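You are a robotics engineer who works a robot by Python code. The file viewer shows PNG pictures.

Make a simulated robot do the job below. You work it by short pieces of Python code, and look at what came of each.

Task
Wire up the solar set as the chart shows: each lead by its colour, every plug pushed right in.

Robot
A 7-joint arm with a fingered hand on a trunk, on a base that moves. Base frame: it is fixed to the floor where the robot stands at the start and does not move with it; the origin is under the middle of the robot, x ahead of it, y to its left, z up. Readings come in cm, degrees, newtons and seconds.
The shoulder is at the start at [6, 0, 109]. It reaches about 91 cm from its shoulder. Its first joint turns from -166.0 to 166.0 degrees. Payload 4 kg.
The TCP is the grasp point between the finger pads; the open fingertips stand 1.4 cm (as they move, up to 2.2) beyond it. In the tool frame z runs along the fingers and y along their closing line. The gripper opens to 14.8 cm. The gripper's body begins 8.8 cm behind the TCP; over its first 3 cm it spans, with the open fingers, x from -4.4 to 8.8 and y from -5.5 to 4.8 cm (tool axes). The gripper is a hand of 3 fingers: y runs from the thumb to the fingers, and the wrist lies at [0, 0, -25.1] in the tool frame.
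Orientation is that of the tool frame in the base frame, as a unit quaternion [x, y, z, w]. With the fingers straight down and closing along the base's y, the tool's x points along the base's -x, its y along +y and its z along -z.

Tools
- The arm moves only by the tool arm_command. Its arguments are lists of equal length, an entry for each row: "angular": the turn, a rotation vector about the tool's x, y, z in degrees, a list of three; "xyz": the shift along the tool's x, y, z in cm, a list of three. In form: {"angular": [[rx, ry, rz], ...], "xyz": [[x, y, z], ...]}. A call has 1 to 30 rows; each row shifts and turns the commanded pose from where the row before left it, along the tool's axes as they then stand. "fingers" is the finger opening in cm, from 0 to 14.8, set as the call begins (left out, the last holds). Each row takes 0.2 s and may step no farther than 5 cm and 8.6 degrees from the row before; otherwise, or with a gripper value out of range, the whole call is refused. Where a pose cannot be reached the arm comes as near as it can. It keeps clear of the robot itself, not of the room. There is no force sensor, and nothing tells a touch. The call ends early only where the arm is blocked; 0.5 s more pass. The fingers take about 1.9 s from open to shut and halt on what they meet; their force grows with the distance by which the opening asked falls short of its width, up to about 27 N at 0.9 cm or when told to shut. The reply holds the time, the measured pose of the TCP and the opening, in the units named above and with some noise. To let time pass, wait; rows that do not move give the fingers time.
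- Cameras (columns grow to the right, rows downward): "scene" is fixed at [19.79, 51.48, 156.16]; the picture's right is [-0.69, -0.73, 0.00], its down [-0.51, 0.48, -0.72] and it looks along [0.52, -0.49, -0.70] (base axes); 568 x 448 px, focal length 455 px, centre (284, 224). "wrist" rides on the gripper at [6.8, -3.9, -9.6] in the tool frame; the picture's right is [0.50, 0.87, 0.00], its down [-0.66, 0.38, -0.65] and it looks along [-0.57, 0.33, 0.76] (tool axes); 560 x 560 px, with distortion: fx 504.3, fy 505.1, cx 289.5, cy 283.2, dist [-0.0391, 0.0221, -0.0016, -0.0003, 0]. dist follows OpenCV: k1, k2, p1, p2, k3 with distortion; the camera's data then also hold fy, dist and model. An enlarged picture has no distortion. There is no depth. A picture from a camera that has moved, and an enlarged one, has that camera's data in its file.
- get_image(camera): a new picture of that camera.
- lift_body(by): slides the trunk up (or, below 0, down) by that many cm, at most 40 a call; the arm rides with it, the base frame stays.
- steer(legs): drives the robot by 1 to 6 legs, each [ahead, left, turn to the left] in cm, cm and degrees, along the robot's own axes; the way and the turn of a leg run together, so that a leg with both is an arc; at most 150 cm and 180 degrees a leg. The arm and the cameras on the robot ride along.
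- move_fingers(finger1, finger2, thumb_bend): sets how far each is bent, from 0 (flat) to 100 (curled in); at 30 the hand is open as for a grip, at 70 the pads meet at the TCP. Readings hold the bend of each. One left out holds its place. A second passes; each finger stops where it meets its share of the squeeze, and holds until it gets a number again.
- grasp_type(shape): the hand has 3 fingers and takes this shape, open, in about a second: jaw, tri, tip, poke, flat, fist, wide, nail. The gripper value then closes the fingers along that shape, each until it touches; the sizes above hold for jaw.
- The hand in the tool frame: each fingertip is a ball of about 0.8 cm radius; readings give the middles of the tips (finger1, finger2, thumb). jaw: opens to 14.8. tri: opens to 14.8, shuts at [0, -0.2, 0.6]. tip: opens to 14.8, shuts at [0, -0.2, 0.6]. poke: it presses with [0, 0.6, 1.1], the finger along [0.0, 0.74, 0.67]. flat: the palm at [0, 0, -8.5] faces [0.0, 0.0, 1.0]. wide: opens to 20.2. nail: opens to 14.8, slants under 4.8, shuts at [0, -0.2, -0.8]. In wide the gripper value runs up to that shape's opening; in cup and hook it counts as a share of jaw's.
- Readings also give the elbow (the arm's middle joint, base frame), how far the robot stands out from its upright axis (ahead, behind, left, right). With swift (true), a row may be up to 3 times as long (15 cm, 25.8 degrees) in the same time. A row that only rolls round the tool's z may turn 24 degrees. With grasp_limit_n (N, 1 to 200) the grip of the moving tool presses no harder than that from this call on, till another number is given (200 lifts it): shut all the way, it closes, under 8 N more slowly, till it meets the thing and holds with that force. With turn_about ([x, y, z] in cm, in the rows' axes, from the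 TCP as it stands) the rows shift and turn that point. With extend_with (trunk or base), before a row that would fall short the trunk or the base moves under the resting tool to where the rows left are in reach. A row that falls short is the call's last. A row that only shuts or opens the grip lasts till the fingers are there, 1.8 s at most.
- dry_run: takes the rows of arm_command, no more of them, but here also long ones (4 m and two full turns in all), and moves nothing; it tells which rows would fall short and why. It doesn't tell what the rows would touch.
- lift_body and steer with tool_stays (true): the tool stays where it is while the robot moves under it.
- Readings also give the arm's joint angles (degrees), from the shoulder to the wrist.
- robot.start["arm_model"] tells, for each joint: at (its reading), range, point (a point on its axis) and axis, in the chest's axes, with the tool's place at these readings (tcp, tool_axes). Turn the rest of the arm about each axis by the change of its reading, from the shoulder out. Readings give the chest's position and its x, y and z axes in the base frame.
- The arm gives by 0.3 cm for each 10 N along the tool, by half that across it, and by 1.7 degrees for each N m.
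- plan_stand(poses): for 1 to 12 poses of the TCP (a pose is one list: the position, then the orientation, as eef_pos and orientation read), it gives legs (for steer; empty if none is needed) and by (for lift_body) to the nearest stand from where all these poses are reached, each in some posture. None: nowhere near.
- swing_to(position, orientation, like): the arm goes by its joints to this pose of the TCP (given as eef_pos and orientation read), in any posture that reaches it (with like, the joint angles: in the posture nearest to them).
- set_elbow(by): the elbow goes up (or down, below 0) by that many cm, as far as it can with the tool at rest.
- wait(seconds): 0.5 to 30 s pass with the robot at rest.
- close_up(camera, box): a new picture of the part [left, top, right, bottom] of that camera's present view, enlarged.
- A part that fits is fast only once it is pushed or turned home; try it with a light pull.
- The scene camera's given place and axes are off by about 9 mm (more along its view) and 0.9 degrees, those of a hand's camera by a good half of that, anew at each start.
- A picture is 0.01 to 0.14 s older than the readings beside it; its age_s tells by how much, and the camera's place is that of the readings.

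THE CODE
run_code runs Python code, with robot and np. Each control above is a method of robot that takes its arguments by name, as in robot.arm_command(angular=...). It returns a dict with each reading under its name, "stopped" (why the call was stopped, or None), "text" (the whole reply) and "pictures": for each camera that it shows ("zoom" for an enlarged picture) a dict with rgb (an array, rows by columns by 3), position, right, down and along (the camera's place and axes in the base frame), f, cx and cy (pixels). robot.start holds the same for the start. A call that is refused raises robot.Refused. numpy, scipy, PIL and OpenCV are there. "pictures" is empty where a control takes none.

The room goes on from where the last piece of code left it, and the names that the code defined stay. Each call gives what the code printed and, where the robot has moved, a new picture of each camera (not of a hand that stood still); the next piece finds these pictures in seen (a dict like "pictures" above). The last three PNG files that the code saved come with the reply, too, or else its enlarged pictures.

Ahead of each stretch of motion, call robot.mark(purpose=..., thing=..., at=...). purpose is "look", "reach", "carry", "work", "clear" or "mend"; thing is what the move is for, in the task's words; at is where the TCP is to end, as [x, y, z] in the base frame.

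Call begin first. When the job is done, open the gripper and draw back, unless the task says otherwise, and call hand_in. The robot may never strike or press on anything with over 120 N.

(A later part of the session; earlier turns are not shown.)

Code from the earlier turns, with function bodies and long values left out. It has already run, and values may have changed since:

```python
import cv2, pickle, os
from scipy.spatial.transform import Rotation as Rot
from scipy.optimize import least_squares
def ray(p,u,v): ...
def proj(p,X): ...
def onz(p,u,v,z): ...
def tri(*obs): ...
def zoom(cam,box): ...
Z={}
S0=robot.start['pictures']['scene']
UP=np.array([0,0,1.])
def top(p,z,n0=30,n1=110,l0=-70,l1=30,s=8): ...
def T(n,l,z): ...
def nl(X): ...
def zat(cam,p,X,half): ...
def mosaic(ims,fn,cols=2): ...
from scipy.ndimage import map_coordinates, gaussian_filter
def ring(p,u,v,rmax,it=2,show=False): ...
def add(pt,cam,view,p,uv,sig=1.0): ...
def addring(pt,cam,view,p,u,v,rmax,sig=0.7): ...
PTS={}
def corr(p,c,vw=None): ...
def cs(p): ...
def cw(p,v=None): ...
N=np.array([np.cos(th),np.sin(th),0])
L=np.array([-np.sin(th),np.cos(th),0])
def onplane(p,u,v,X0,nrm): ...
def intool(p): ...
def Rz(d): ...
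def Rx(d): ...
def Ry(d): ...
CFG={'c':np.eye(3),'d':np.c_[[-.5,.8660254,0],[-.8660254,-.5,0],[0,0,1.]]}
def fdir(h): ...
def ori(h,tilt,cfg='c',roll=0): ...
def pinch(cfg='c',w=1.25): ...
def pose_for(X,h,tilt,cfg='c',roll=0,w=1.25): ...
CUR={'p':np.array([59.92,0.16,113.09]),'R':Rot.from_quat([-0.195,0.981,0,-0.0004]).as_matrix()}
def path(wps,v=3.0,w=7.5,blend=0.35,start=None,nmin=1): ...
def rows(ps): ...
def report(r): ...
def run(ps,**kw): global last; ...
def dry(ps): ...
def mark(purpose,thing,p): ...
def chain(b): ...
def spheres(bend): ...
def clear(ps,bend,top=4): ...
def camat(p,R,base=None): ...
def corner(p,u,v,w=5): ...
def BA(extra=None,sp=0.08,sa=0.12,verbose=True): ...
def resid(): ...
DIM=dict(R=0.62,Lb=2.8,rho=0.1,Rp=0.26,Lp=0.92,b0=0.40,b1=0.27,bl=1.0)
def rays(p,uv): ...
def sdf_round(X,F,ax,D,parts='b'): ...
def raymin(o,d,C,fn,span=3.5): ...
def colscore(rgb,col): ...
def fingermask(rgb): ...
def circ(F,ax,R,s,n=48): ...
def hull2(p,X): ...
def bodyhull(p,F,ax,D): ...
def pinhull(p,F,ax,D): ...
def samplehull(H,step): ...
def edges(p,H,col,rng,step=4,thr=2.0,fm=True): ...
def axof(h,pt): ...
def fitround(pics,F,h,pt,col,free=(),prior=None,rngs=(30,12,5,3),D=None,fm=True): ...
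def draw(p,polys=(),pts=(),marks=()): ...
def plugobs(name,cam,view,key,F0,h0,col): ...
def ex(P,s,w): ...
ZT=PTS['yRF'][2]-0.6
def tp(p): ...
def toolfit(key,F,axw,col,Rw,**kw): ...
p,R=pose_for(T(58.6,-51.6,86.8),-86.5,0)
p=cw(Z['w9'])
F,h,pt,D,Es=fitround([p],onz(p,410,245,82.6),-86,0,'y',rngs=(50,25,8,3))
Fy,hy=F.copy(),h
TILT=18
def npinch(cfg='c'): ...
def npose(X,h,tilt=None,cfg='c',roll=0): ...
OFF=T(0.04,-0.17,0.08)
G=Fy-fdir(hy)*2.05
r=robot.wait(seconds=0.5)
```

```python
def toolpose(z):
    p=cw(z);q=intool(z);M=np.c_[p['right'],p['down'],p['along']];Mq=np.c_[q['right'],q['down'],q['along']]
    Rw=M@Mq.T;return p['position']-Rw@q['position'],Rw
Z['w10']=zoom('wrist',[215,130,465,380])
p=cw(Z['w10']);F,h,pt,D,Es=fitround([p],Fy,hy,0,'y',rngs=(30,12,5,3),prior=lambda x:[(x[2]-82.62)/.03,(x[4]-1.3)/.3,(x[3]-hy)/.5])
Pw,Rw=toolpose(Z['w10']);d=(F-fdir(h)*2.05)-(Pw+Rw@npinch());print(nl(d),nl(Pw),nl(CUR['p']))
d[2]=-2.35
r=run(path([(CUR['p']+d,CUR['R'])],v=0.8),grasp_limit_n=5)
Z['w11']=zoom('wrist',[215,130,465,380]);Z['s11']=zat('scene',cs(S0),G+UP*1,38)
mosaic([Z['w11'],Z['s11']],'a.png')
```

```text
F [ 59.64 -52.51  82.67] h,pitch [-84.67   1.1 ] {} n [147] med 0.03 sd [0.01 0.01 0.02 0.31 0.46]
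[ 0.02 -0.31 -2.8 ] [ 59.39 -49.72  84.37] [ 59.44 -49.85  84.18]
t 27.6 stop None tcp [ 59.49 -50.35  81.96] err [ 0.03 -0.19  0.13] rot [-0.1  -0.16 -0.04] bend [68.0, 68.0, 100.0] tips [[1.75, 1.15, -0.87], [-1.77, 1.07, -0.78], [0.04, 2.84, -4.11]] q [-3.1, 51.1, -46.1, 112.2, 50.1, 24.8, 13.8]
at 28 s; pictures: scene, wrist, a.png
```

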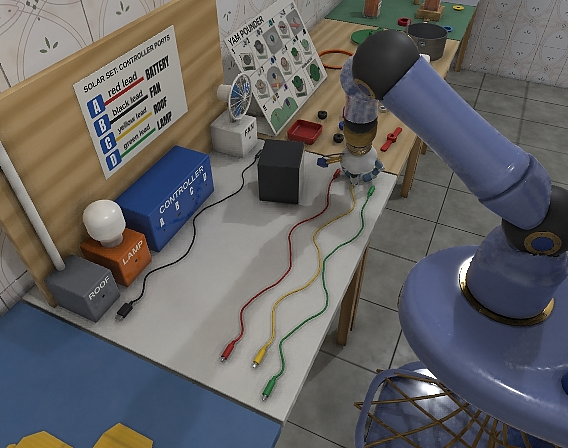

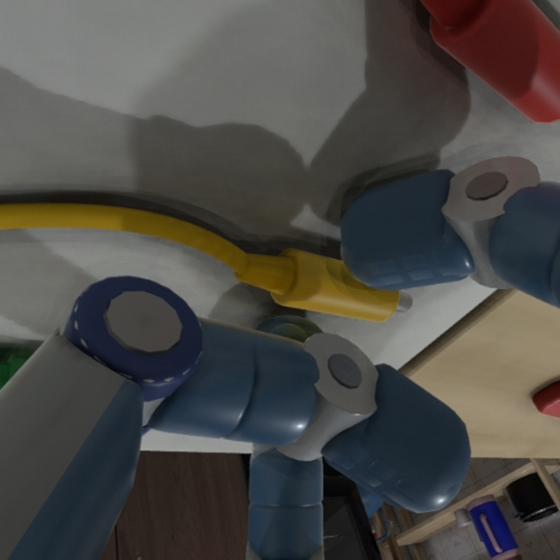

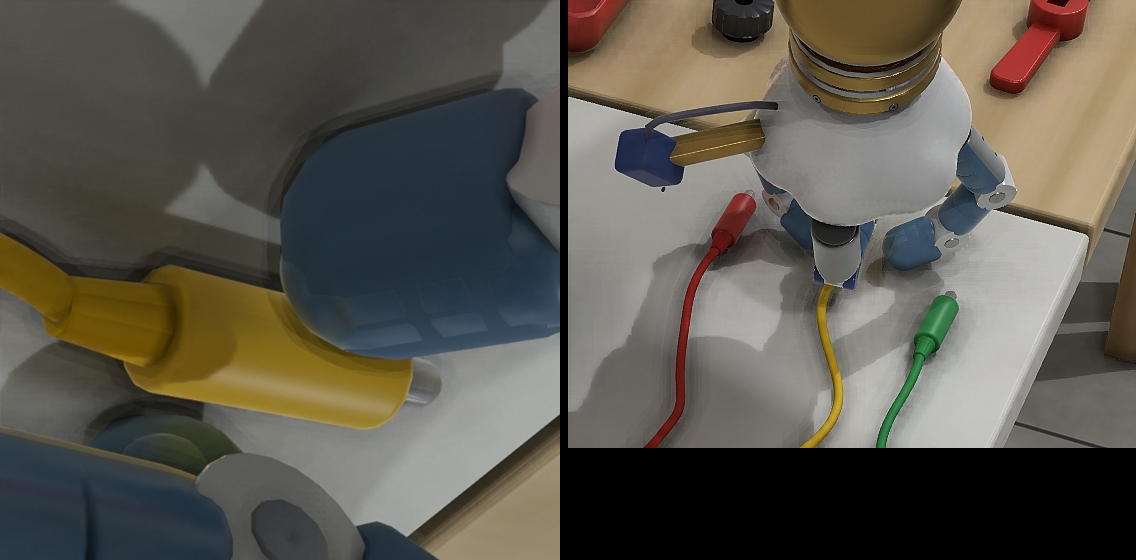

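```python
r=run([(CUR['p']-UP*0.25,CUR['R'])])
Z['w12']=zoom('wrist',[215,130,465,380])
p=cw(Z['w12']);F,h,pt,D,Es=fitround([p],Fy,hy,0,'y',rngs=(30,12,5,3))
Pw,Rw=toolpose(Z['w12']);print([nl(Pw+Rw@t) for t in r['fingertips']],nl(F-axof(h,pt)*2.05))
```

```text
t 28.3 stop None tcp [ 59.55 -50.27  81.84] err [ 0.1  -0.11  0.26] rot [-0.11 -0.29 -0.14] bend [68.0, 68.0, 100.0] tips [[1.75, 1.15, -0.87], [-1.82, 1.11, -0.77], [0.05, 2.72, -3.98]] q [-3.0, 51.2, -45.9, 112.2, 50.2, 24.5, 13.7]
F [ 59.6  -52.51  82.63] h,pitch [-84.78   0.69] {} n [170] med 0.13 sd [0.   0.01 0.   0.11 0.13]
[array([ 61.17, -50.79,  83.01]), array([ 57.62, -51.09,  82.88]), array([ 59.5 , -51.47,  86.44])] [ 59.41 -50.47  82.61]
at 28 s; pictures: scene, wrist, 097_zoom.png
```

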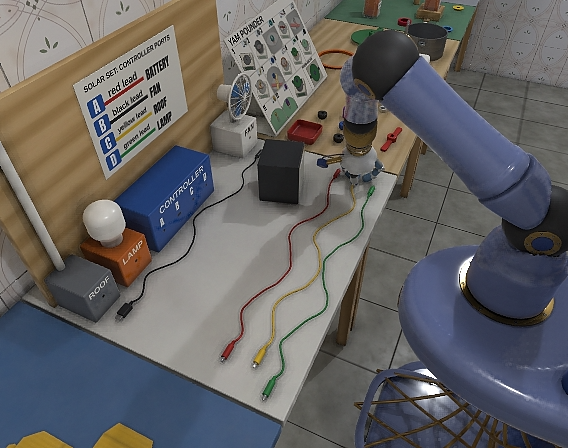

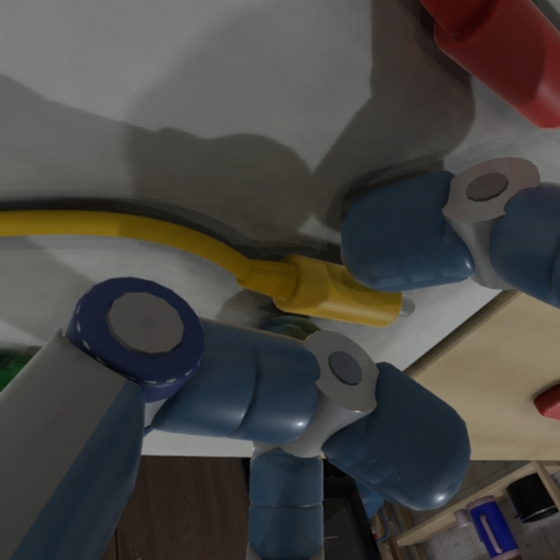

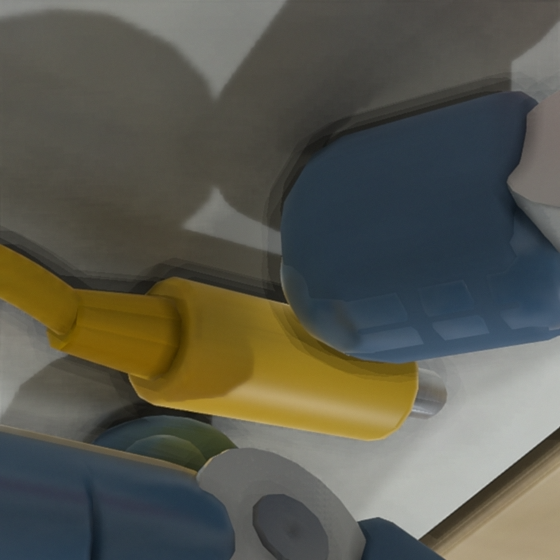

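```python
r=robot.move_fingers(finger1=100,finger2=100);report(r)
def look(key,F0,h0,col,box=[215,130,465,380],pt0=0,**kw):
    Z[key]=zoom('wrist',box);p=cw(Z[key]);F,h,pt,D,Es=fitround([p],F0,h0,pt0,col,**{'rngs':(40,20,8,3),**kw})
    Pw,Rw=toolpose(Z[key]);ax=axof(h,pt);print('in tool F',Rw.T@(F-Pw),'axis',Rw.T@ax)
    Z[key+'_im']=draw(Z[key],[bodyhull(p,F,ax,DIM),pinhull(p,F,ax,DIM)],Es);return F,h,pt,Rw.T@(F-Pw),Rw.T@ax
F,h,pt,Ft,at=look('w13',F,h,'y');mosaic([Z['w13'],Z['w13_im']],'a.png')
```

```text
t 29.2 stop None tcp [ 59.51 -50.33  81.92] err [ 0.05 -0.17  0.34] rot [-0.11 -0.29 -0.14] bend [69.0, 69.0, 100.0] tips [[1.68, 0.92, -0.73], [-1.69, 1.0, -0.78], [0.08, 2.65, -4.09]] q [-3.0, 51.2, -46.0, 112.1, 50.2, 24.6, 13.8]
F [ 59.67 -52.51  82.77] h,pitch [-84.73   0.77] {} n [167] med 0.13 sd [0.   0.01 0.   0.12 0.13]
in tool F [0.01 2.49 0.02] axis [0.01 0.95 0.3 ]
at 29 s; pictures: scene, wrist, a.png
```

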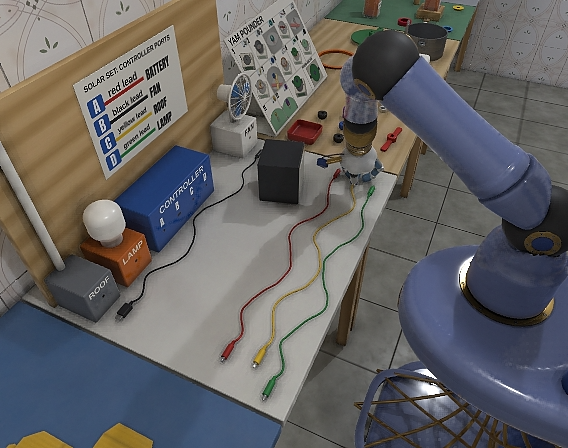

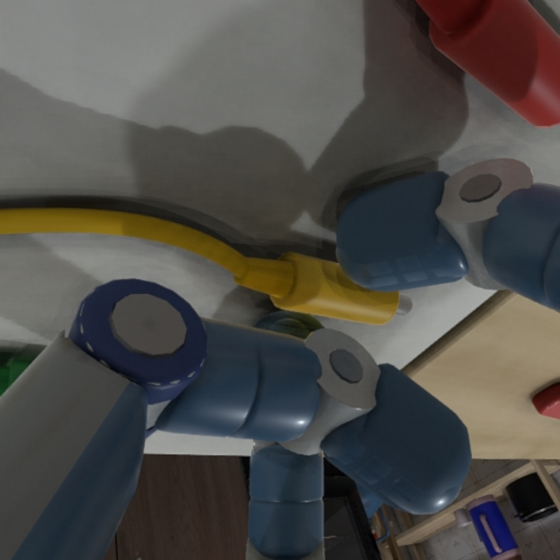

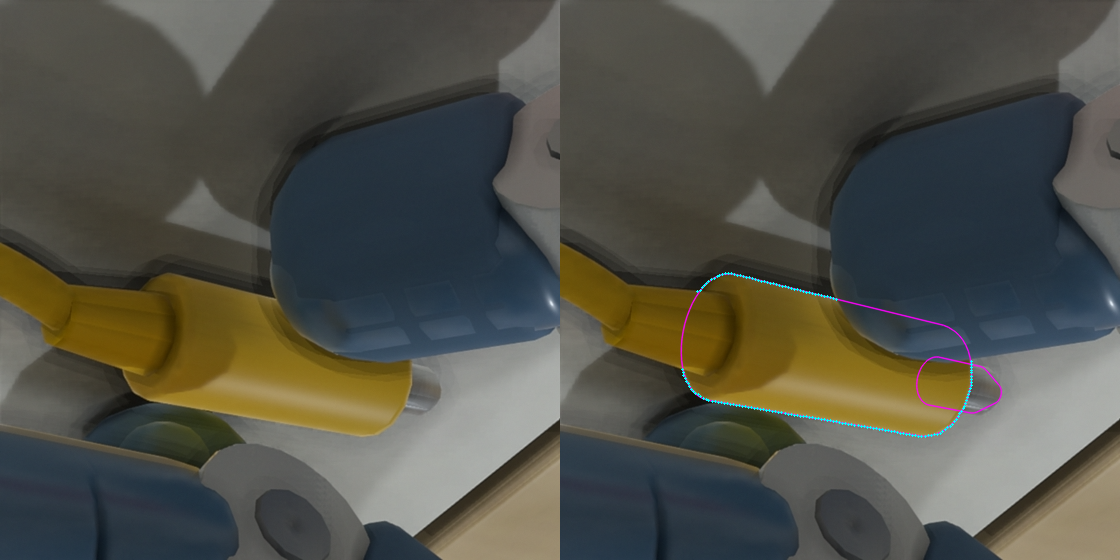

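```python
r=run([(CUR['p']+UP*0.1,CUR['R']),(CUR['p']+UP*0.2,CUR['R'])]+[(CUR['p']+UP*0.2,CUR['R'])]*3,grasp_limit_n=7)
F,h,pt,Ft,at=look('w14',F,h,'y');mosaic([Z['w14'],Z['w14_im']],'a.png')
```

```text
t 30.7 stop None tcp [ 59.59 -50.25  82.04] err [ 0.14 -0.09  0.26] rot [-0.1  -0.16 -0.04] bend [70.0, 70.0, 100.0] tips [[1.48, 0.88, -0.78], [-1.62, 0.87, -0.68], [0.08, 2.65, -4.09]] q [-3.2, 51.1, -46.2, 112.2, 50.0, 24.8, 13.9]
F [ 59.67 -52.48  82.73] h,pitch [-84.69   0.83] {} n [155] med 0.13 sd [0.   0.01 0.   0.12 0.14]
in tool F [0.03 2.51 0.14] axis [0.01 0.95 0.3 ]
at 31 s; pictures: scene, wrist, a.png
```

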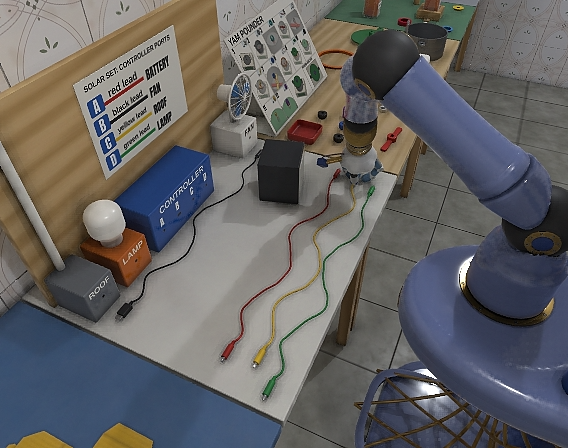

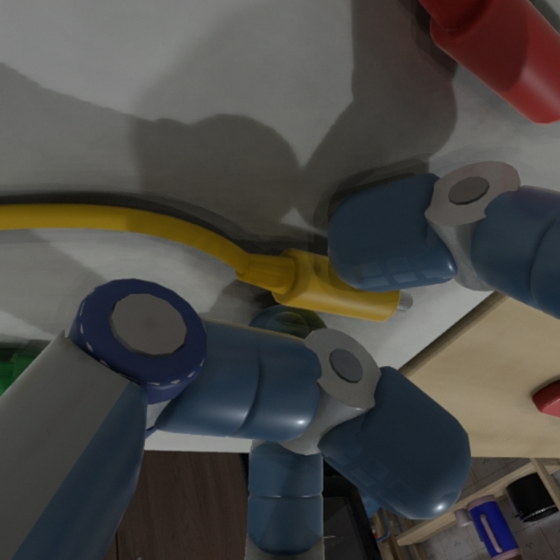

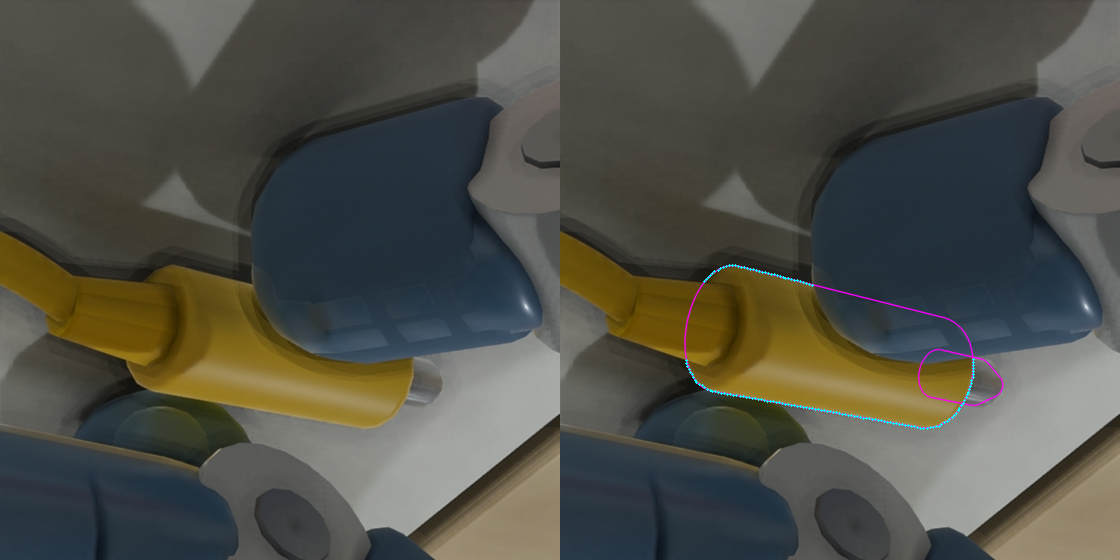

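```python
r=run([(CUR['p']+UP*0.25*(i+1)/6,CUR['R']) for i in range(6)])
F,h,pt,Ft,at=look('w15',F,h,'y');mosaic([Z['w15'],Z['w15_im']],'a.png')
```

```text
t 32.4 stop None tcp [ 59.56 -50.17  82.03] err [ 0.1  -0.01  0.  ] rot [ 0.02 -0.18 -0.04] bend [70.0, 70.0, 100.0] tips [[1.38, 0.76, -0.72], [-1.48, 0.73, -0.7], [0.08, 2.65, -4.09]] q [-3.3, 50.9, -46.4, 112.2, 49.9, 25.0, 14.0]
F [ 59.68 -52.61  82.66] h,pitch [-84.75   0.73] {} n [149] med 0.06 sd [0.   0.01 0.   0.12 0.14]
in tool F [-0.01  2.47  0.26] axis [0.   0.95 0.3 ]
at 32 s; pictures: scene, wrist, a.png
```

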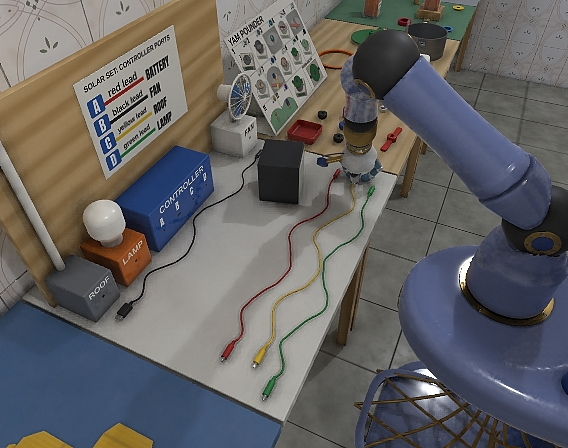

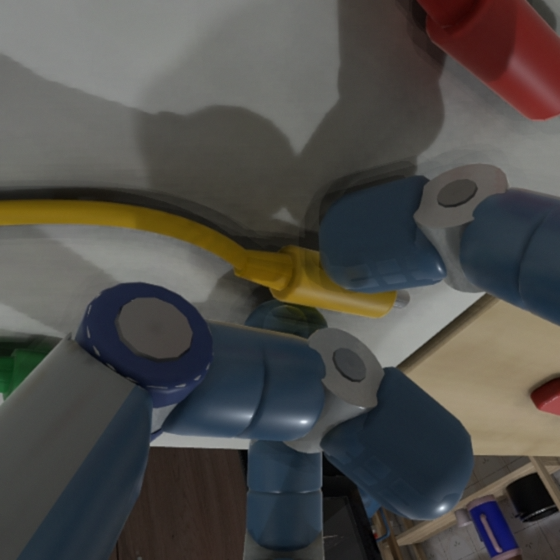

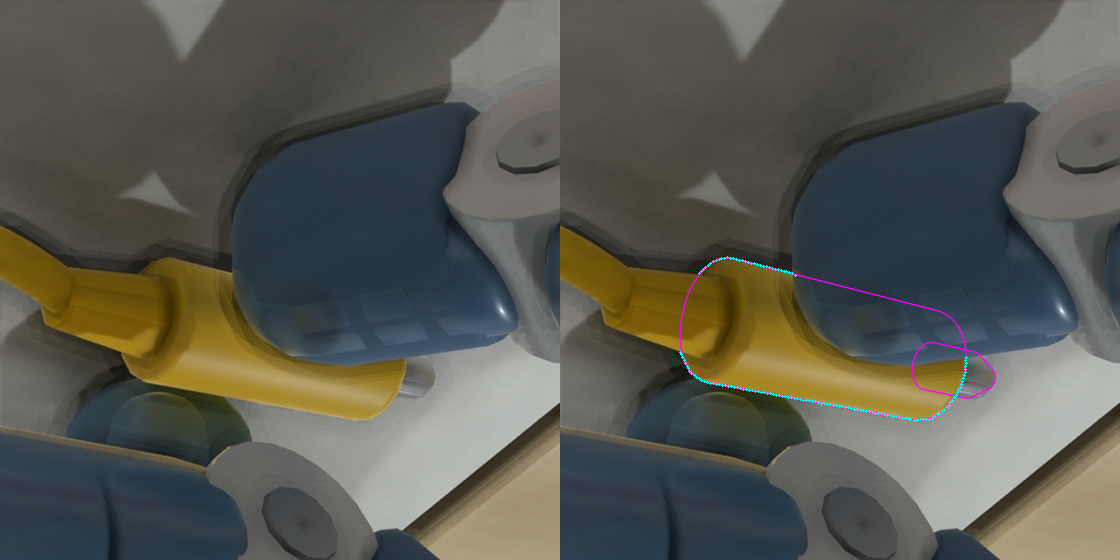

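```python
r=robot.wait(seconds=1.0);report(r)
F,h,pt,Ft,at=look('w16',F,h,'y');mosaic([Z['w16'],Z['w16_im']],'a.png')
```

```text
t 33.4 stop None tcp [ 59.56 -50.17  82.03] err [ 0.1  -0.01  0.  ] rot [ 0.02 -0.18 -0.04] bend [70.0, 70.0, 100.0] tips [[1.38, 0.76, -0.72], [-1.48, 0.73, -0.7], [-0.02, 2.73, -4.09]] q [-3.3, 50.9, -46.4, 112.2, 49.9, 25.0, 14.0]
F [ 59.68 -52.61  82.66] h,pitch [-84.78   0.72] {} n [148] med 0.15 sd [0.   0.01 0.   0.12 0.14]
in tool F [-0.01  2.47  0.26] axis [0.   0.95 0.3 ]
at 33 s; pictures: scene, wrist, a.png
```

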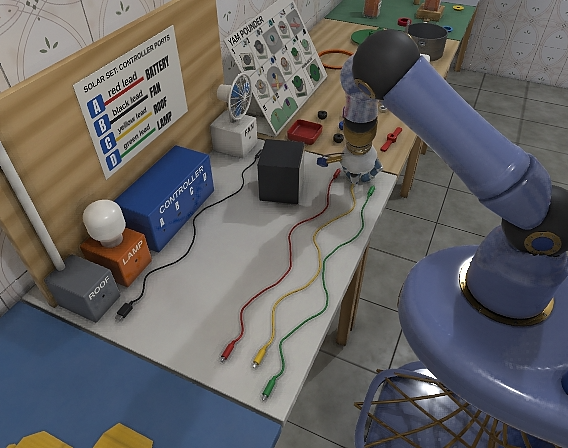

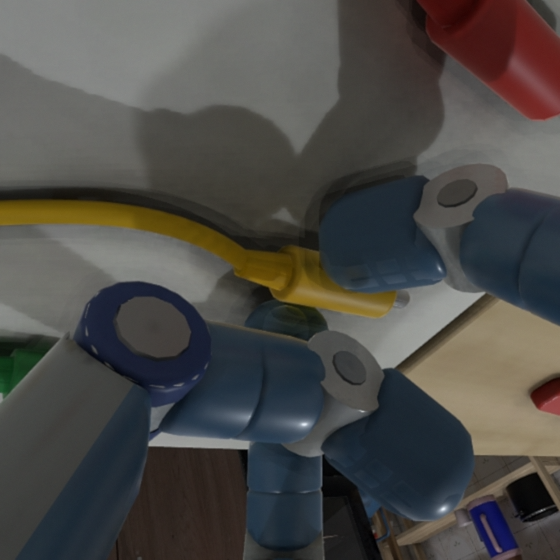

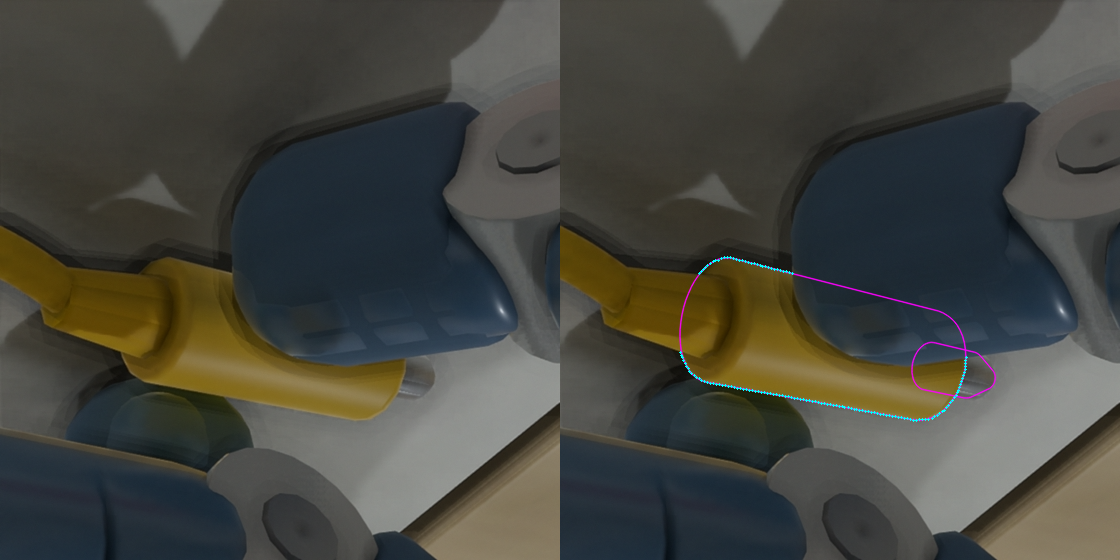

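```python
r=run([(CUR['p']-UP*0.05,CUR['R'])],grasp_limit_n=10)
r=robot.move_fingers(finger1=100,finger2=100);report(r)
F,h,pt,Ft,at=look('w17',F,h,'y');mosaic([Z['w17'],Z['w17_im']],'a.png')
```

```text
t 34.1 stop None tcp [ 59.56 -50.17  82.03] err [ 0.1  -0.01  0.05] rot [ 0.02 -0.18 -0.04] bend [70.0, 70.0, 100.0] tips [[1.38, 0.76, -0.72], [-1.48, 0.73, -0.7], [-0.02, 2.73, -4.26]] q [-3.3, 50.9, -46.4, 112.2, 49.9, 25.0, 14.0]
t 35.1 stop None tcp [ 59.56 -50.17  82.02] err [ 0.1  -0.01  0.04] rot [ 0.02 -0.18 -0.04] bend [72.0, 72.0, 100.0] tips [[1.12, 0.57, -0.81], [-1.22, 0.51, -0.69], [-0.02, 2.73, -4.26]] q [-3.3, 50.9, -46.4, 112.2, 49.9, 25.0, 14.0]
F [ 59.55 -52.35  82.73] h,pitch [-84.5    1.79] {} n [131] med 0.16 sd [0.   0.01 0.01 0.17 0.19]
in tool F [-0.11  2.23  0.1 ] axis [0.01 0.96 0.28]
at 35 s; pictures: scene, wrist, a.png
```

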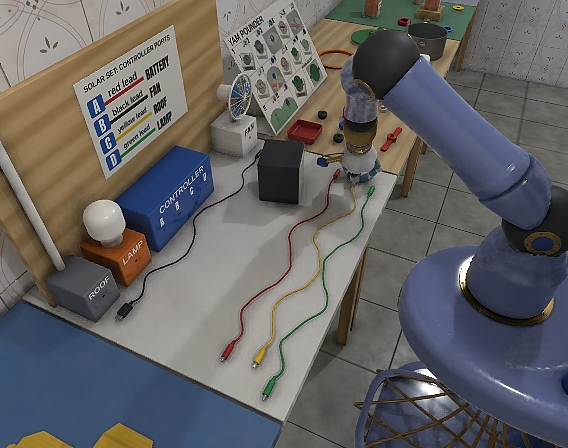

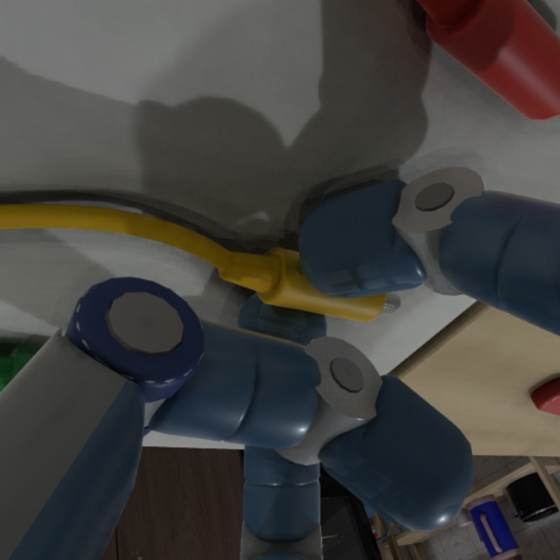

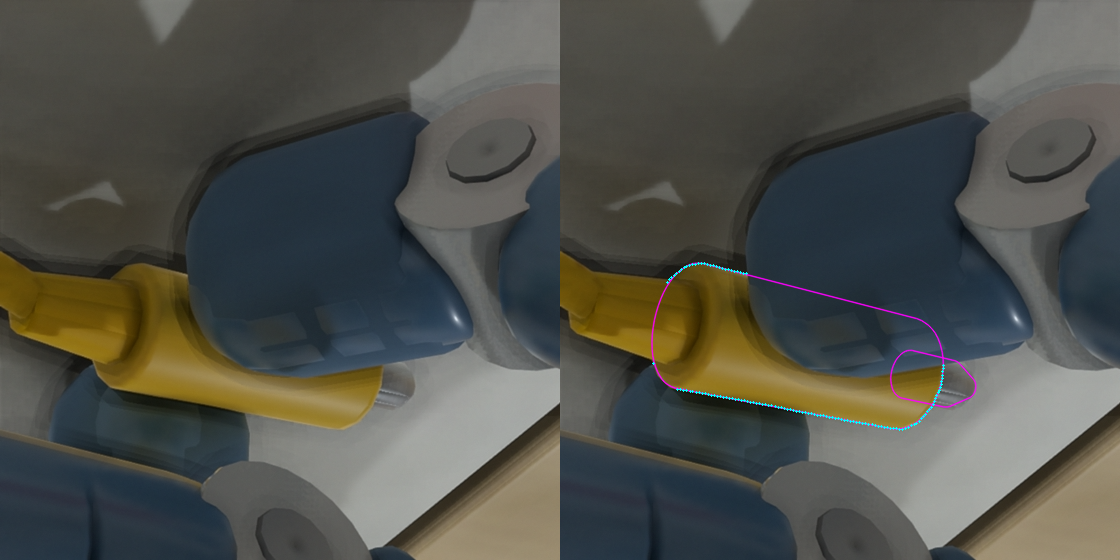

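```python
mark('carry','yellow lead plug to port C',PTS['C']-N*2.7)
r=run([(CUR['p']+UP*z+L*z*0.15,CUR['R']) for z in(0.2,0.6,1.2,2.0,2.7,3.0)])
F,h,pt,Ft,at=look('w18',F+UP*3+L*.45,h,'y');Z['s18']=zat('scene',cs(S0),G+UP*3,38);mosaic([Z['w18_im'],Z['s18']],'a.png')
```

```text
t 36.6 stop None tcp [ 59.47 -49.78  85.1 ] err [ 0.02 -0.07  0.12] rot [ 0.11 -0.32 -0.13] bend [72.0, 72.0, 100.0] tips [[1.12, 0.57, -0.81], [-1.22, 0.51, -0.69], [-0.01, 2.85, -4.18]] q [-6.9, 48.0, -50.7, 113.1, 46.6, 28.3, 16.5]
F [ 59.63 -51.74  85.7 ] h,pitch [-84.66   2.98] {} n [137] med 0.19 sd [0.   0.01 0.   0.15 0.18]
in tool F [-0.12  2.24  0.07] axis [0.01 0.97 0.26]
at 37 s; pictures: scene, wrist, a.png
```

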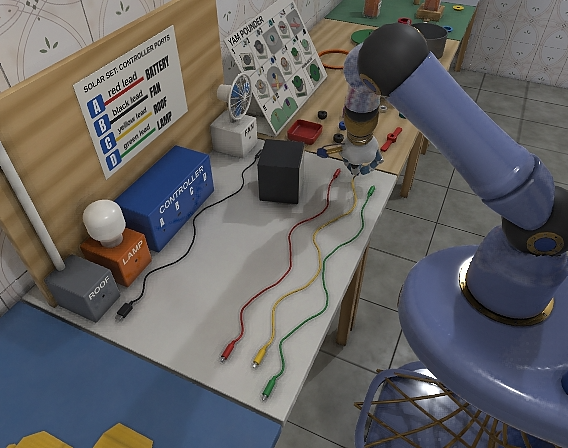

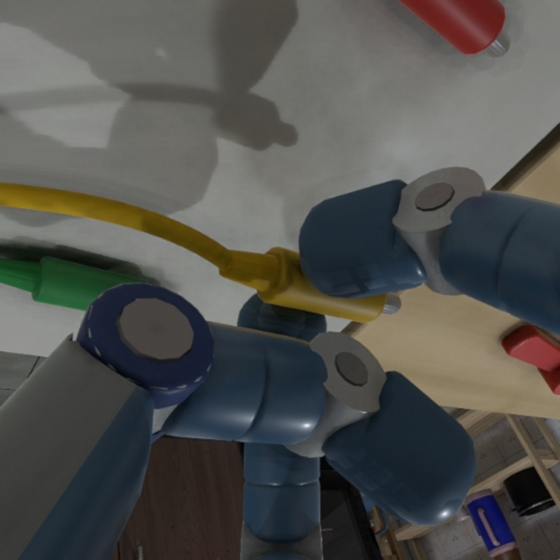

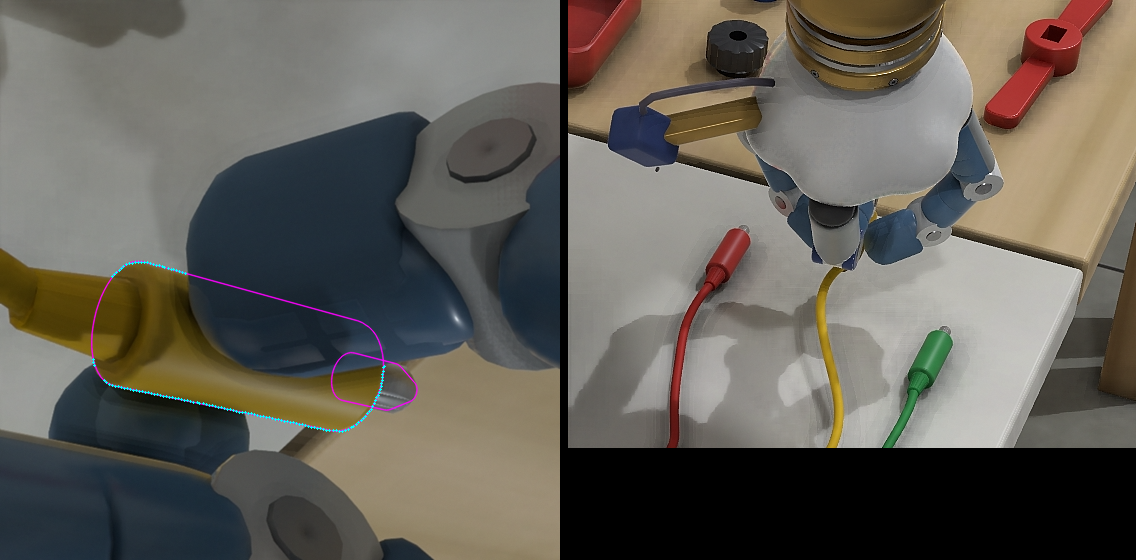

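```python
_chain=chain
def chain(b):
    if b=='n': return np.array([[3.95,-9.35],[5.6,-4.8],[4.0,-1.7],[1.3,-.75]])
    if b=='no': return np.array([[3.95,-9.35],[6.3,-5.1],[4.75,-1.9],[2.1,-.85]])
    if b==100: return np.array([[3.95,-9.35],[3.0,-4.4],[0,-3.2],[-2.8,-4.1]])
    return _chain(b)
def hold_pose(Fw,h,Ft,at,pitch=0,roll=0,cfg='c',up_t=None):
    # tool pose that puts the plug's front at Fw with its axis along heading h
    f=axof(h,pitch);xt=CFG[cfg][:,0] if up_t is None else up_t;xt=xt-at*(xt@at);xt/=np.linalg.norm(xt)
    xw=np.cross(UP,f);xw/=np.linalg.norm(xw);xw=Rot.from_rotvec(f*np.radians(roll)).apply(xw)
    R=np.c_[xw,f,np.cross(xw,f)]@np.c_[xt,at,np.cross(xt,at)].T;return (np.asarray(Fw,float)-R@Ft,R)
BOX={'ctrl':((95.7,-18.9),0,(4.5,11.7),11.2),'roof':((95.6,9.7),0,(4.4,3.6),8.8),'lamp':((95.6,-.3),0,(4.4,4.1),8.8),'bulb':((95.6,-.3),0,(3.4,3.4),17.5),'fan':((95.7,-50.2),0,(4.5,4),9),'fanhead':((95.7,-50.2),0,(4,5.5),22),
 'bat':((75.6,-38.8),16,(4.9,5.35),11.5),'board':((101.6,-22),0,(1.5,36),50),'easel':((95.6,-75),0,(8,17),30),'tray':((81,-64),0,(5,5),3.5)}
C=PTS['C']
wps=[hold_pose(T(60.5,-39,ZT+9),-58,Ft,at),hold_pose(T(69,-24.5,ZT+8),-12,Ft,at),hold_pose(C-N*4.5-OFF,0,Ft,at)]
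ps=path(wps,v=2.6,w=6.5);print(len(ps));clear(ps,['n','n',100])
print(proj(camat(*ps[-1]),C))
r=run(ps)
Z['w19']=zoom('wrist',[215,130,465,380]);Z['w19s']=zoom('wrist',[370,230,560,420])
Pw,Rw=toolpose(Z['w19'])
F,h,pt,Ft,at=look('w19',Pw+Rw@Ft,0,'y');Z['s19']=zat('scene',cs(S0),C-N*3,38);mosaic([Z['w19_im'],Z['w19s'],Z['s19']],'a.png',3)
```

```text
22
[('bat', (3.16, 'cam')), ('table', (3.22, 'f1')), ('ctrl', (4.07, 'f1')), ('lamp', (12.22, 'f1'))]
[469.74 333.47]
t 41.4 stop None tcp [ 84.54 -21.55  86.2 ] err [ 0.02 -0.06  0.22] rot [ 0.07 -0.02 -0.18] bend [72.0, 72.0, 100.0] tips [[1.12, 0.57, -0.81], [-1.18, 0.54, -0.74], [-0.04, 2.7, -4.19]] q [-12.9, 53.0, -25.8, 78.5, 32.4, 40.0, -21.8]
F [ 86.65 -21.71  86.59] h,pitch [-2.46 -1.09] {} n [82] med 0.25 sd [0.02 0.05 0.06 1.23 1.29]
in tool F [-0.23  2.26  0.15] axis [-0.03  0.96  0.28]
at 41 s; pictures: scene, wrist, a.png
```

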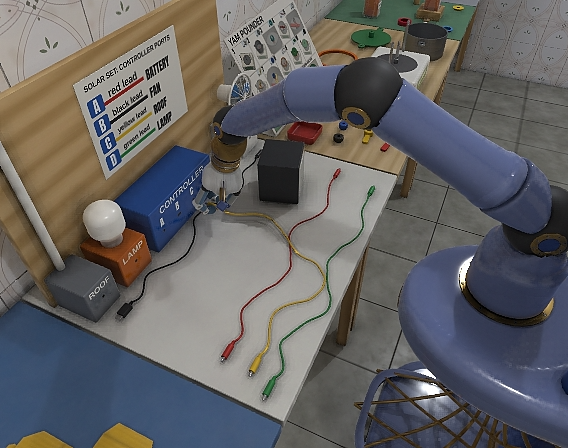

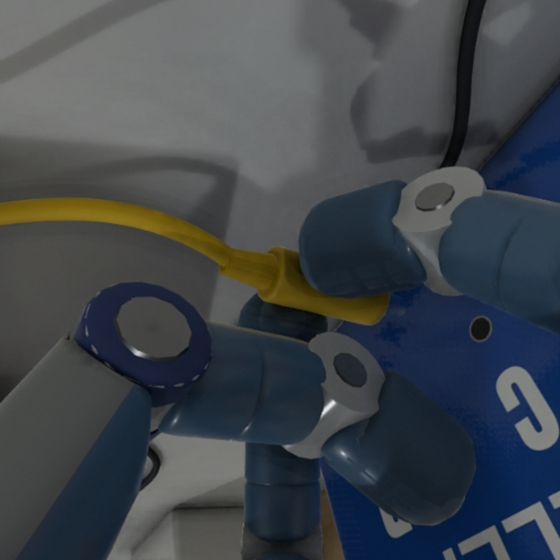

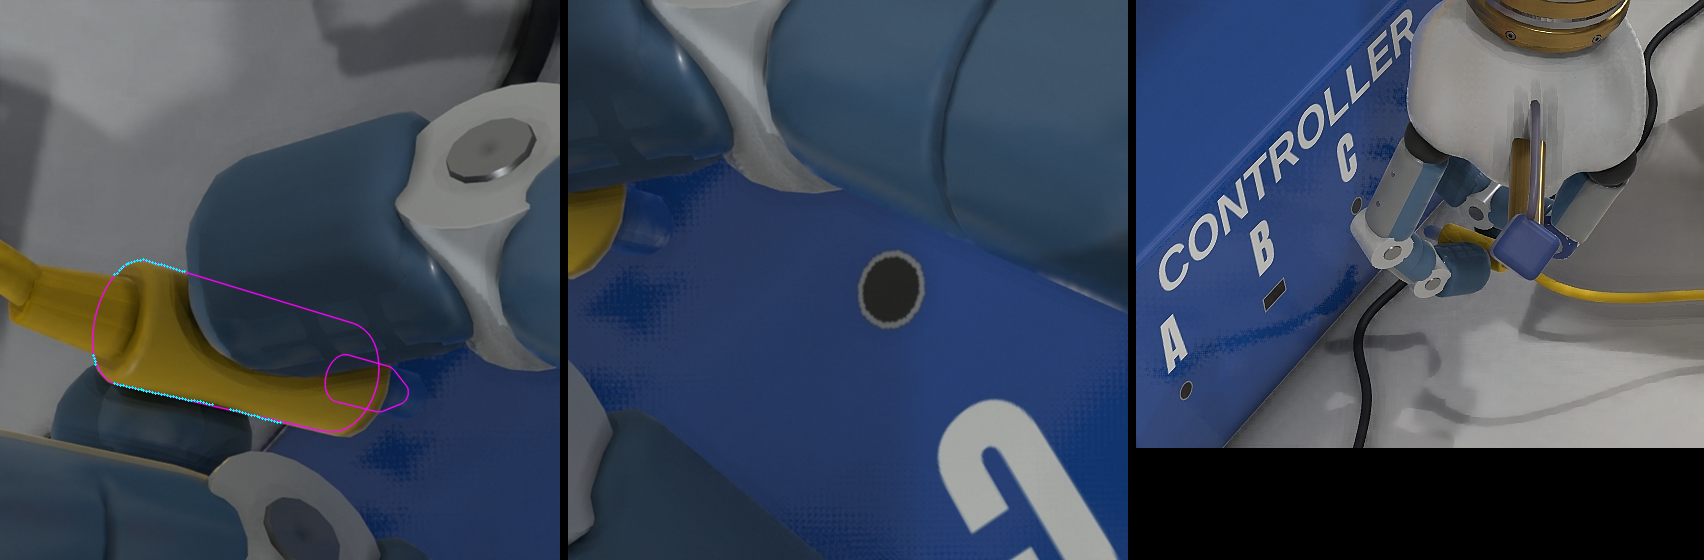

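```python
def fingermask(rgb):
    a=gaussian_filter(rgb.astype(float),(1,1,0));return (a[...,2]-a[...,0]>0.22*a[...,2])&(a[...,2]>a[...,1]+2)&(a[...,1]>0.6*a[...,2])
def ringpts(p,u,v,rmax,sign=1):
    c,ab,e=ring(p,u,v,rmax)
    g=gaussian_filter(p['rgb'].astype(float).mean(2),0.7);an=np.linspace(0,2*np.pi,120,endpoint=False);rr=np.arange(1,rmax,0.1)
    P=map_coordinates(g,[c[1]+np.outer(np.sin(an),rr),c[0]+np.outer(np.cos(an),rr)],order=3,mode='nearest')
    k=np.gradient(P,axis=1).argmax(1);return np.c_[c[0]+rr[k]*np.cos(an),c[1]+rr[k]*np.sin(an)]
def ringfit(p,u,v,rmax,X0,nrm):
    # centre ray and radius/distance ratio of a ring on a plane through X0
    E=ringpts(p,u,v,rmax);o,d=rays(p,E);Q=o+d*(((X0-o)@nrm)/(d@nrm))[:,None];e1=np.cross(UP,nrm);q=np.c_[(Q-X0)@e1,(Q-X0)@UP]
    s=least_squares(lambda x:np.hypot(q[:,0]-x[0],q[:,1]-x[1])-x[2],[*np.median(q,0),.28],loss='cauchy',f_scale=.01)
    Cn=X0+e1*s.x[0]+UP*s.x[1];return Cn,s.x[2],np.median(np.abs(s.fun))
for k,v,n,u,w,rm in[('w1_CD',1,'D',115,214,32),('w1_CD',1,'C',456,343,30),('w1_AB',1,'A',429,329,26),('w2_CD',2,'D',162,342,32),('w2_bat',2,'bat',333,239,36),('w19s',None,'C',323,289,50)]:
    Cn,rad,e=ringfit(cw(Z[k],v),u,w,rm,PTS[n],fdir(16) if n=='bat' else N);print(k,n,nl(Cn-PTS[n]),round(rad,4),round(e,4))
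F,h,pt,D,Es=fitround([cw(Z['w19'])],Pw+Rw@np.array([-0.12,2.3,0.07]),0,0,'y',rngs=(15,8,3))
Z['w19p']=zoom('wrist',[320,250,430,360])
im=Z['w19p']['rgb'].astype(float);im=np.clip((im-15)*2.2,0,255).astype(np.uint8);p=cw(Z['w19p'])
ps_=cs(Z['s19'])
mosaic([draw(Z['w19'],[bodyhull(cw(Z['w19']),F,axof(h,pt),DIM),pinhull(cw(Z['w19']),F,axof(h,pt),DIM)],Es),draw({'rgb':im},[pinhull(p,F,axof(h,pt),DIM)]),cv2.resize(draw(ps_,[bodyhull(ps_,F,axof(h,pt),DIM),pinhull(ps_,F,axof(h,pt),DIM)],marks=[proj(ps_,C)])[150:310,200:400],None,fx=2.8,fy=2.8,interpolation=cv2.INTER_CUBIC)],'a.png',3)
print(Rw.T@(F-Pw),Rw.T@axof(h,pt))
```

```text
w1_CD D [ 0.  0. -0.] 0.3242 0.0029
w1_CD C [-0.  0. -0.] 0.3246 0.0029
w1_AB A [ 0. -0. -0.] 0.3208 0.0032
w2_CD D [-0.  0.  0.] 0.3256 0.0027
w2_bat bat [ 0. -0. -0.] 0.322 0.0028
w19s C [ 0.   -0.17 -0.15] 0.3322 0.0026
F [ 86.63 -21.53  86.78] h,pitch [1.59 3.23] {} n [97] med 0.31 sd [0.01 0.   0.01 0.2  0.26]
[-0.05  2.28 -0.04] [0.04 0.98 0.2 ]
at 41 s; pictures: a.png
```

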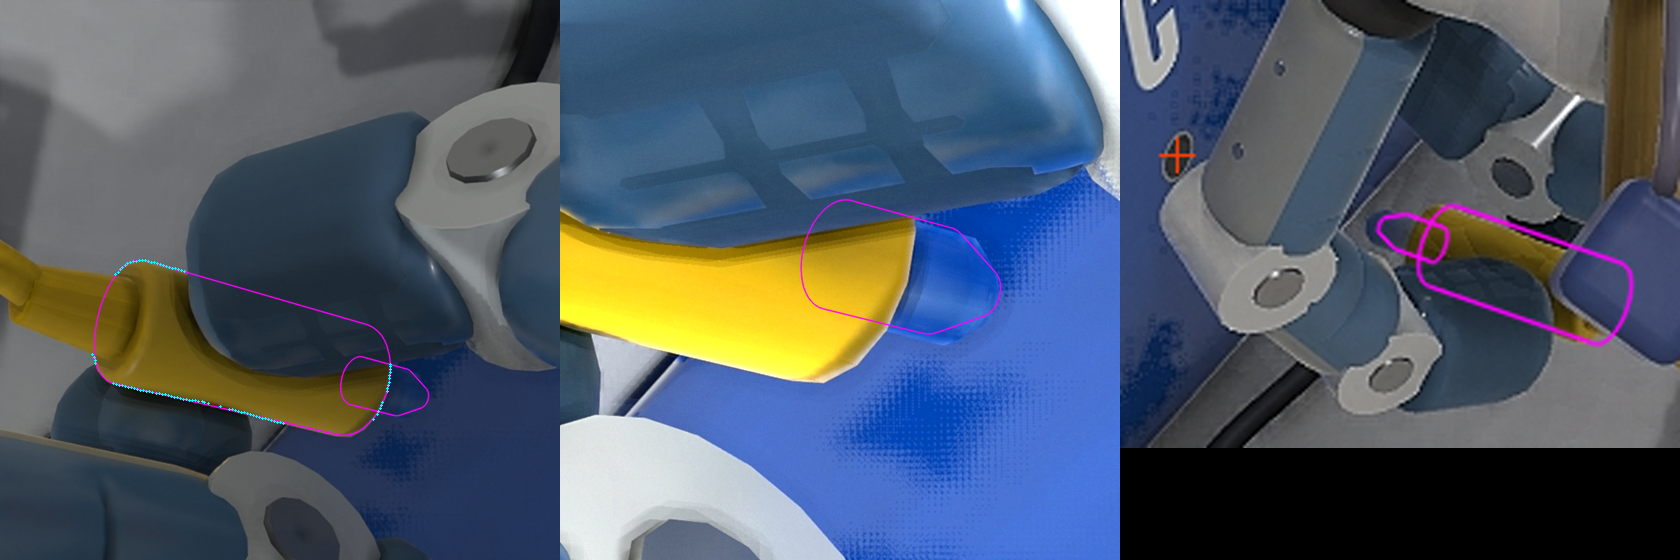

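```python
from scipy.ndimage import binary_opening
_fm=fingermask
def fingermask(rgb): return binary_opening(_fm(rgb),iterations=4)
DIM.update(Rp=0.275)
def pinhull(p,F,ax,D):
    R=D['Rp'];return hull2(p,np.concatenate([circ(F,ax,R,0)]+[circ(F,ax,R*np.cos(t),D['Lp']-R+R*np.sin(t)) for t in(0,.4,.8,1.2,1.5)]))
ims=[]
for k,F0,h0,col in[('w9',Fy,hy,'y'),('w3_g',PTS['gRF'],-89,'g'),('w3_y',PTS['yRF'],-89,'y')]:
    p=cw(Z[k]);Fq,hq,pq,D,Es=fitround([p],F0,h0,0,col,free=('Lb','rho'),rngs=(30,10,4,3))
    im=draw(p,[pinhull(p,Fq,axof(hq,pq),D)]);u,v=proj(p,Fq+axof(hq,pq)*.45).astype(int);im=np.pad(im,((70,70),(70,70),(0,0)))
    ims.append(cv2.resize(im[v:v+140,u:u+140],None,fx=3,fy=3,interpolation=cv2.INTER_CUBIC))
mosaic(ims,'a.png',3)
Z['w19b']=zoom('wrist',[255,215,415,375])
p=cw(Z['w19b']);F,h,pt,D,Es=fitround([p],F,0,2,'y',rngs=(12,6,3));print(Rw.T@(F-Pw),Rw.T@axof(h,pt))
Z['w19c']=zoom('wrist',[434,282,528,376])
Cn,rad,e=ringfit(cw(Z['w19c']),280,280,90,C,N);o=cw(Z['w19c'])['position'];Cm=o+(Cn-o)*0.325/rad;print(nl(Cn),rad,e,nl(Cm))
mosaic([draw(p,[bodyhull(p,F,axof(h,pt),DIM),pinhull(p,F,axof(h,pt),DIM)],Es),draw(Z['w19c'],pts=[ringpts(Z['w19c'],280,280,90)])],'b.png')
```

```text
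numpy/_core/fromnumeric.py:3860: RuntimeWarning: Mean of empty slice.
  return _methods._mean(a, axis=axis, dtype=dtype,
numpy/_core/_methods.py:144: RuntimeWarning: invalid value encountered in scalar divide
  ret = ret.dtype.type(ret / rcount)
F [ 59.34 -52.28  77.63] h,pitch [-67.43  41.23] {'Lb': np.float64(3.143), 'rho': np.float64(-0.349)} n [0] med nan sd [0. 0. 0. 0. 0.]
F [ 54.47 -48.47  82.51] h,pitch [-89.74   0.79] {'Lb': np.float64(2.821), 'rho': np.float64(-0.251)} n [0] med nan sd [0. 0. 0. 0. 0.]
F [ 59.12 -53.27  82.62] h,pitch [-89.33   0.93] {'Lb': np.float64(2.823), 'rho': np.float64(0.087)} n [227] med 0.11 sd [0.01 0.01 0.02 0.24 0.51]
F [ 86.62 -21.51  86.77] h,pitch [1.69 2.74] {} n [88] med 0.49 sd [0.01 0.   0.   0.16 0.2 ]
[-0.03  2.28 -0.03] [0.04 0.98 0.21]
[ 91.24 -21.97  86.43] 0.33391404376098766 0.003282464863159029 [ 90.91 -21.79  86.62]
at 41 s; pictures: a.png, b.png
```

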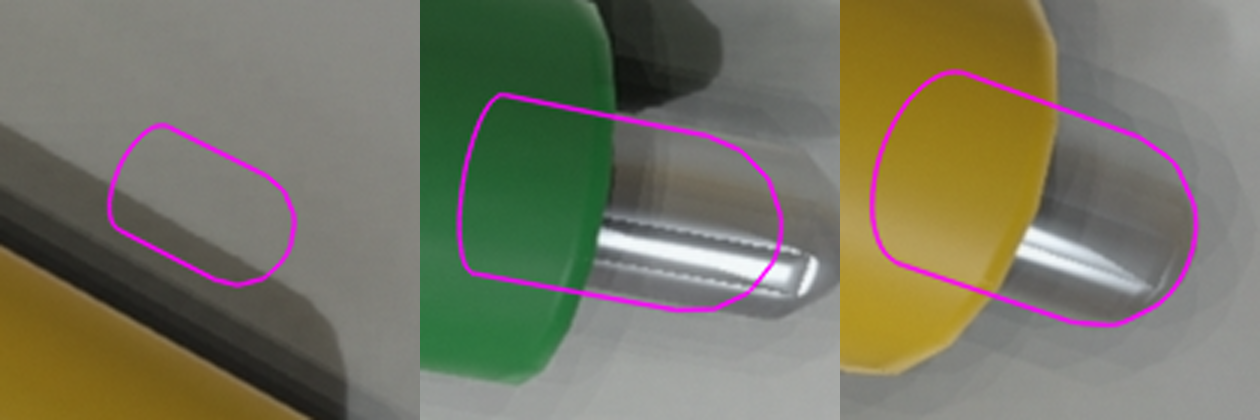

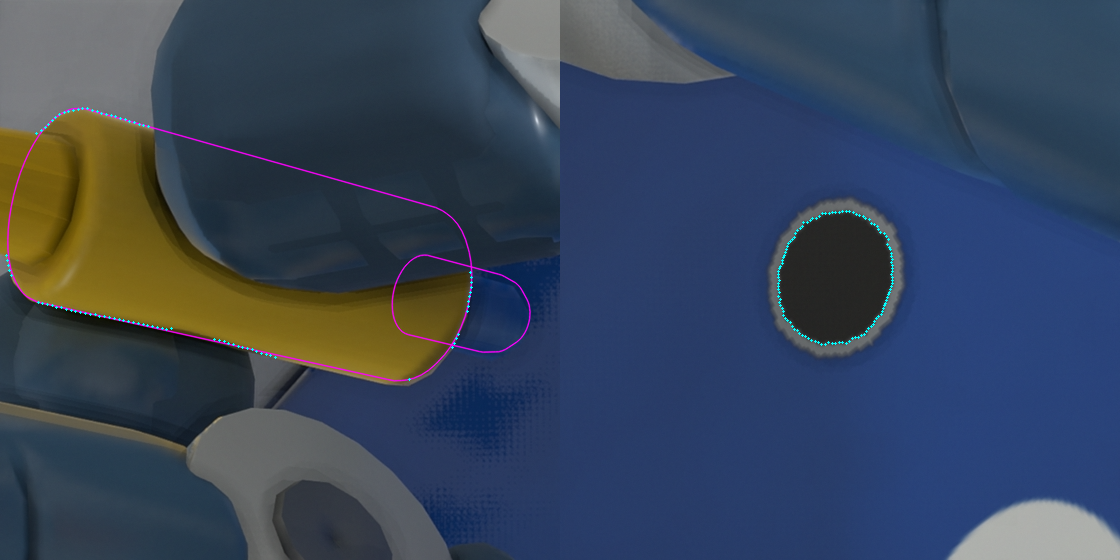

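```python
def fitround(pics,F,h,pt,col,free=(),prior=None,rngs=(30,12,5,3),D=None,fm=True,skip=None,quiet=False):
    D=dict(D or DIM);x=np.r_[F,h,pt,[D[k] for k in free]]
    for rng in rngs:
        D.update(zip(free,x[5:]));ax=axof(x[3],x[4]);Es=[]
        for p in pics:
            sc=p['f']/np.linalg.norm(x[:3]-p['position'])/120
            E=edges(p,bodyhull(p,x[:3],ax,D),col,max(2.5,rng*sc),step=max(2,3*sc),fm=fm,thr=2.0 if col!='k' else 1.0)
            if skip and len(E):
                o,d=rays(p,E);e,t=raymin(o,d,x[:3]-ax*1.4,lambda X:sdf_round(X,x[:3],ax,D));s=(o+d*t[:,None]-x[:3])@ax;E=E[(s<skip[0])|(s>skip[1])]
            Es.append(E)
        RS=[rays(p,E) for p,E in zip(pics,Es)]
        def f(x):
            D.update(zip(free,x[5:]));ax=axof(x[3],x[4]);res=[]
            for p,(o,d) in zip(pics,RS):
                e,t=raymin(o,d,x[:3]-ax*1.4,lambda X:sdf_round(X,x[:3],ax,D));res.append(e/t*p['f'])
            if prior: res.append(np.array(prior(x),float))
            return np.concatenate(res)
        sol=least_squares(f,x,loss='cauchy' if rng<10 else 'soft_l1',f_scale=max(0.7,rng/8),diff_step=1e-6,x_scale=np.r_[.1,.1,.1,2,2,[.05]*len(free)],max_nfev=40);x=sol.x
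    D.update(zip(free,x[5:]));Cv=np.linalg.pinv(sol.jac.T@sol.jac)
    if not quiet: print('F',nl(x[:3]),'h,pitch',x[3:5],{k:round(float(D[k]),3) for k in free},'n',[len(E) for E in Es],'med',round(np.median(np.abs(sol.fun)),2),'sd',np.sqrt(np.diag(Cv))[:5]*.5)
    return x[:3],x[3],x[4],D,Es
p=cw(Z['w19b']);F,h,pt,D,Es=fitround([p],F,0,2,'y',rngs=(12,10,6,3),skip=(-2.4,-1.1),fm=False);Ft,at=Rw.T@(F-Pw),Rw.T@axof(h,pt);print(Ft,at)
mosaic([draw(p,[bodyhull(p,F,axof(h,pt),DIM),pinhull(p,F,axof(h,pt),DIM)],Es)],'b.png',1)
for k in('w18','w17'):
    Pq,Rq=toolpose(Z[k]);a0=Rq@at;Fq,hq,pq,D,Es=fitround([cw(Z[k])],Pq+Rq@Ft,np.degrees(np.arctan2(a0@L,a0@N)),2,'y',rngs=(12,10,6,3),skip=(-2.4,-1.1));print(Rq.T@(Fq-Pq),Rq.T@axof(hq,pq))
```

```text
F [ 86.61 -21.53  86.81] h,pitch [1.09 3.13] {} n [140] med 0.2 sd [0.   0.   0.   0.11 0.13]
[-0.04  2.27 -0.07] [0.03 0.98 0.21]
F [ 59.63 -51.74  85.7 ] h,pitch [-84.81   2.76] {} n [130] med 0.2 sd [0.   0.01 0.   0.15 0.18]
[-0.12  2.24  0.07] [0.   0.96 0.26]
F [ 59.56 -52.34  82.73] h,pitch [-84.51   1.71] {} n [124] med 0.2 sd [0.   0.01 0.   0.16 0.18]
[-0.11  2.23  0.09] [0.01 0.96 0.28]
at 41 s; pictures: b.png
```

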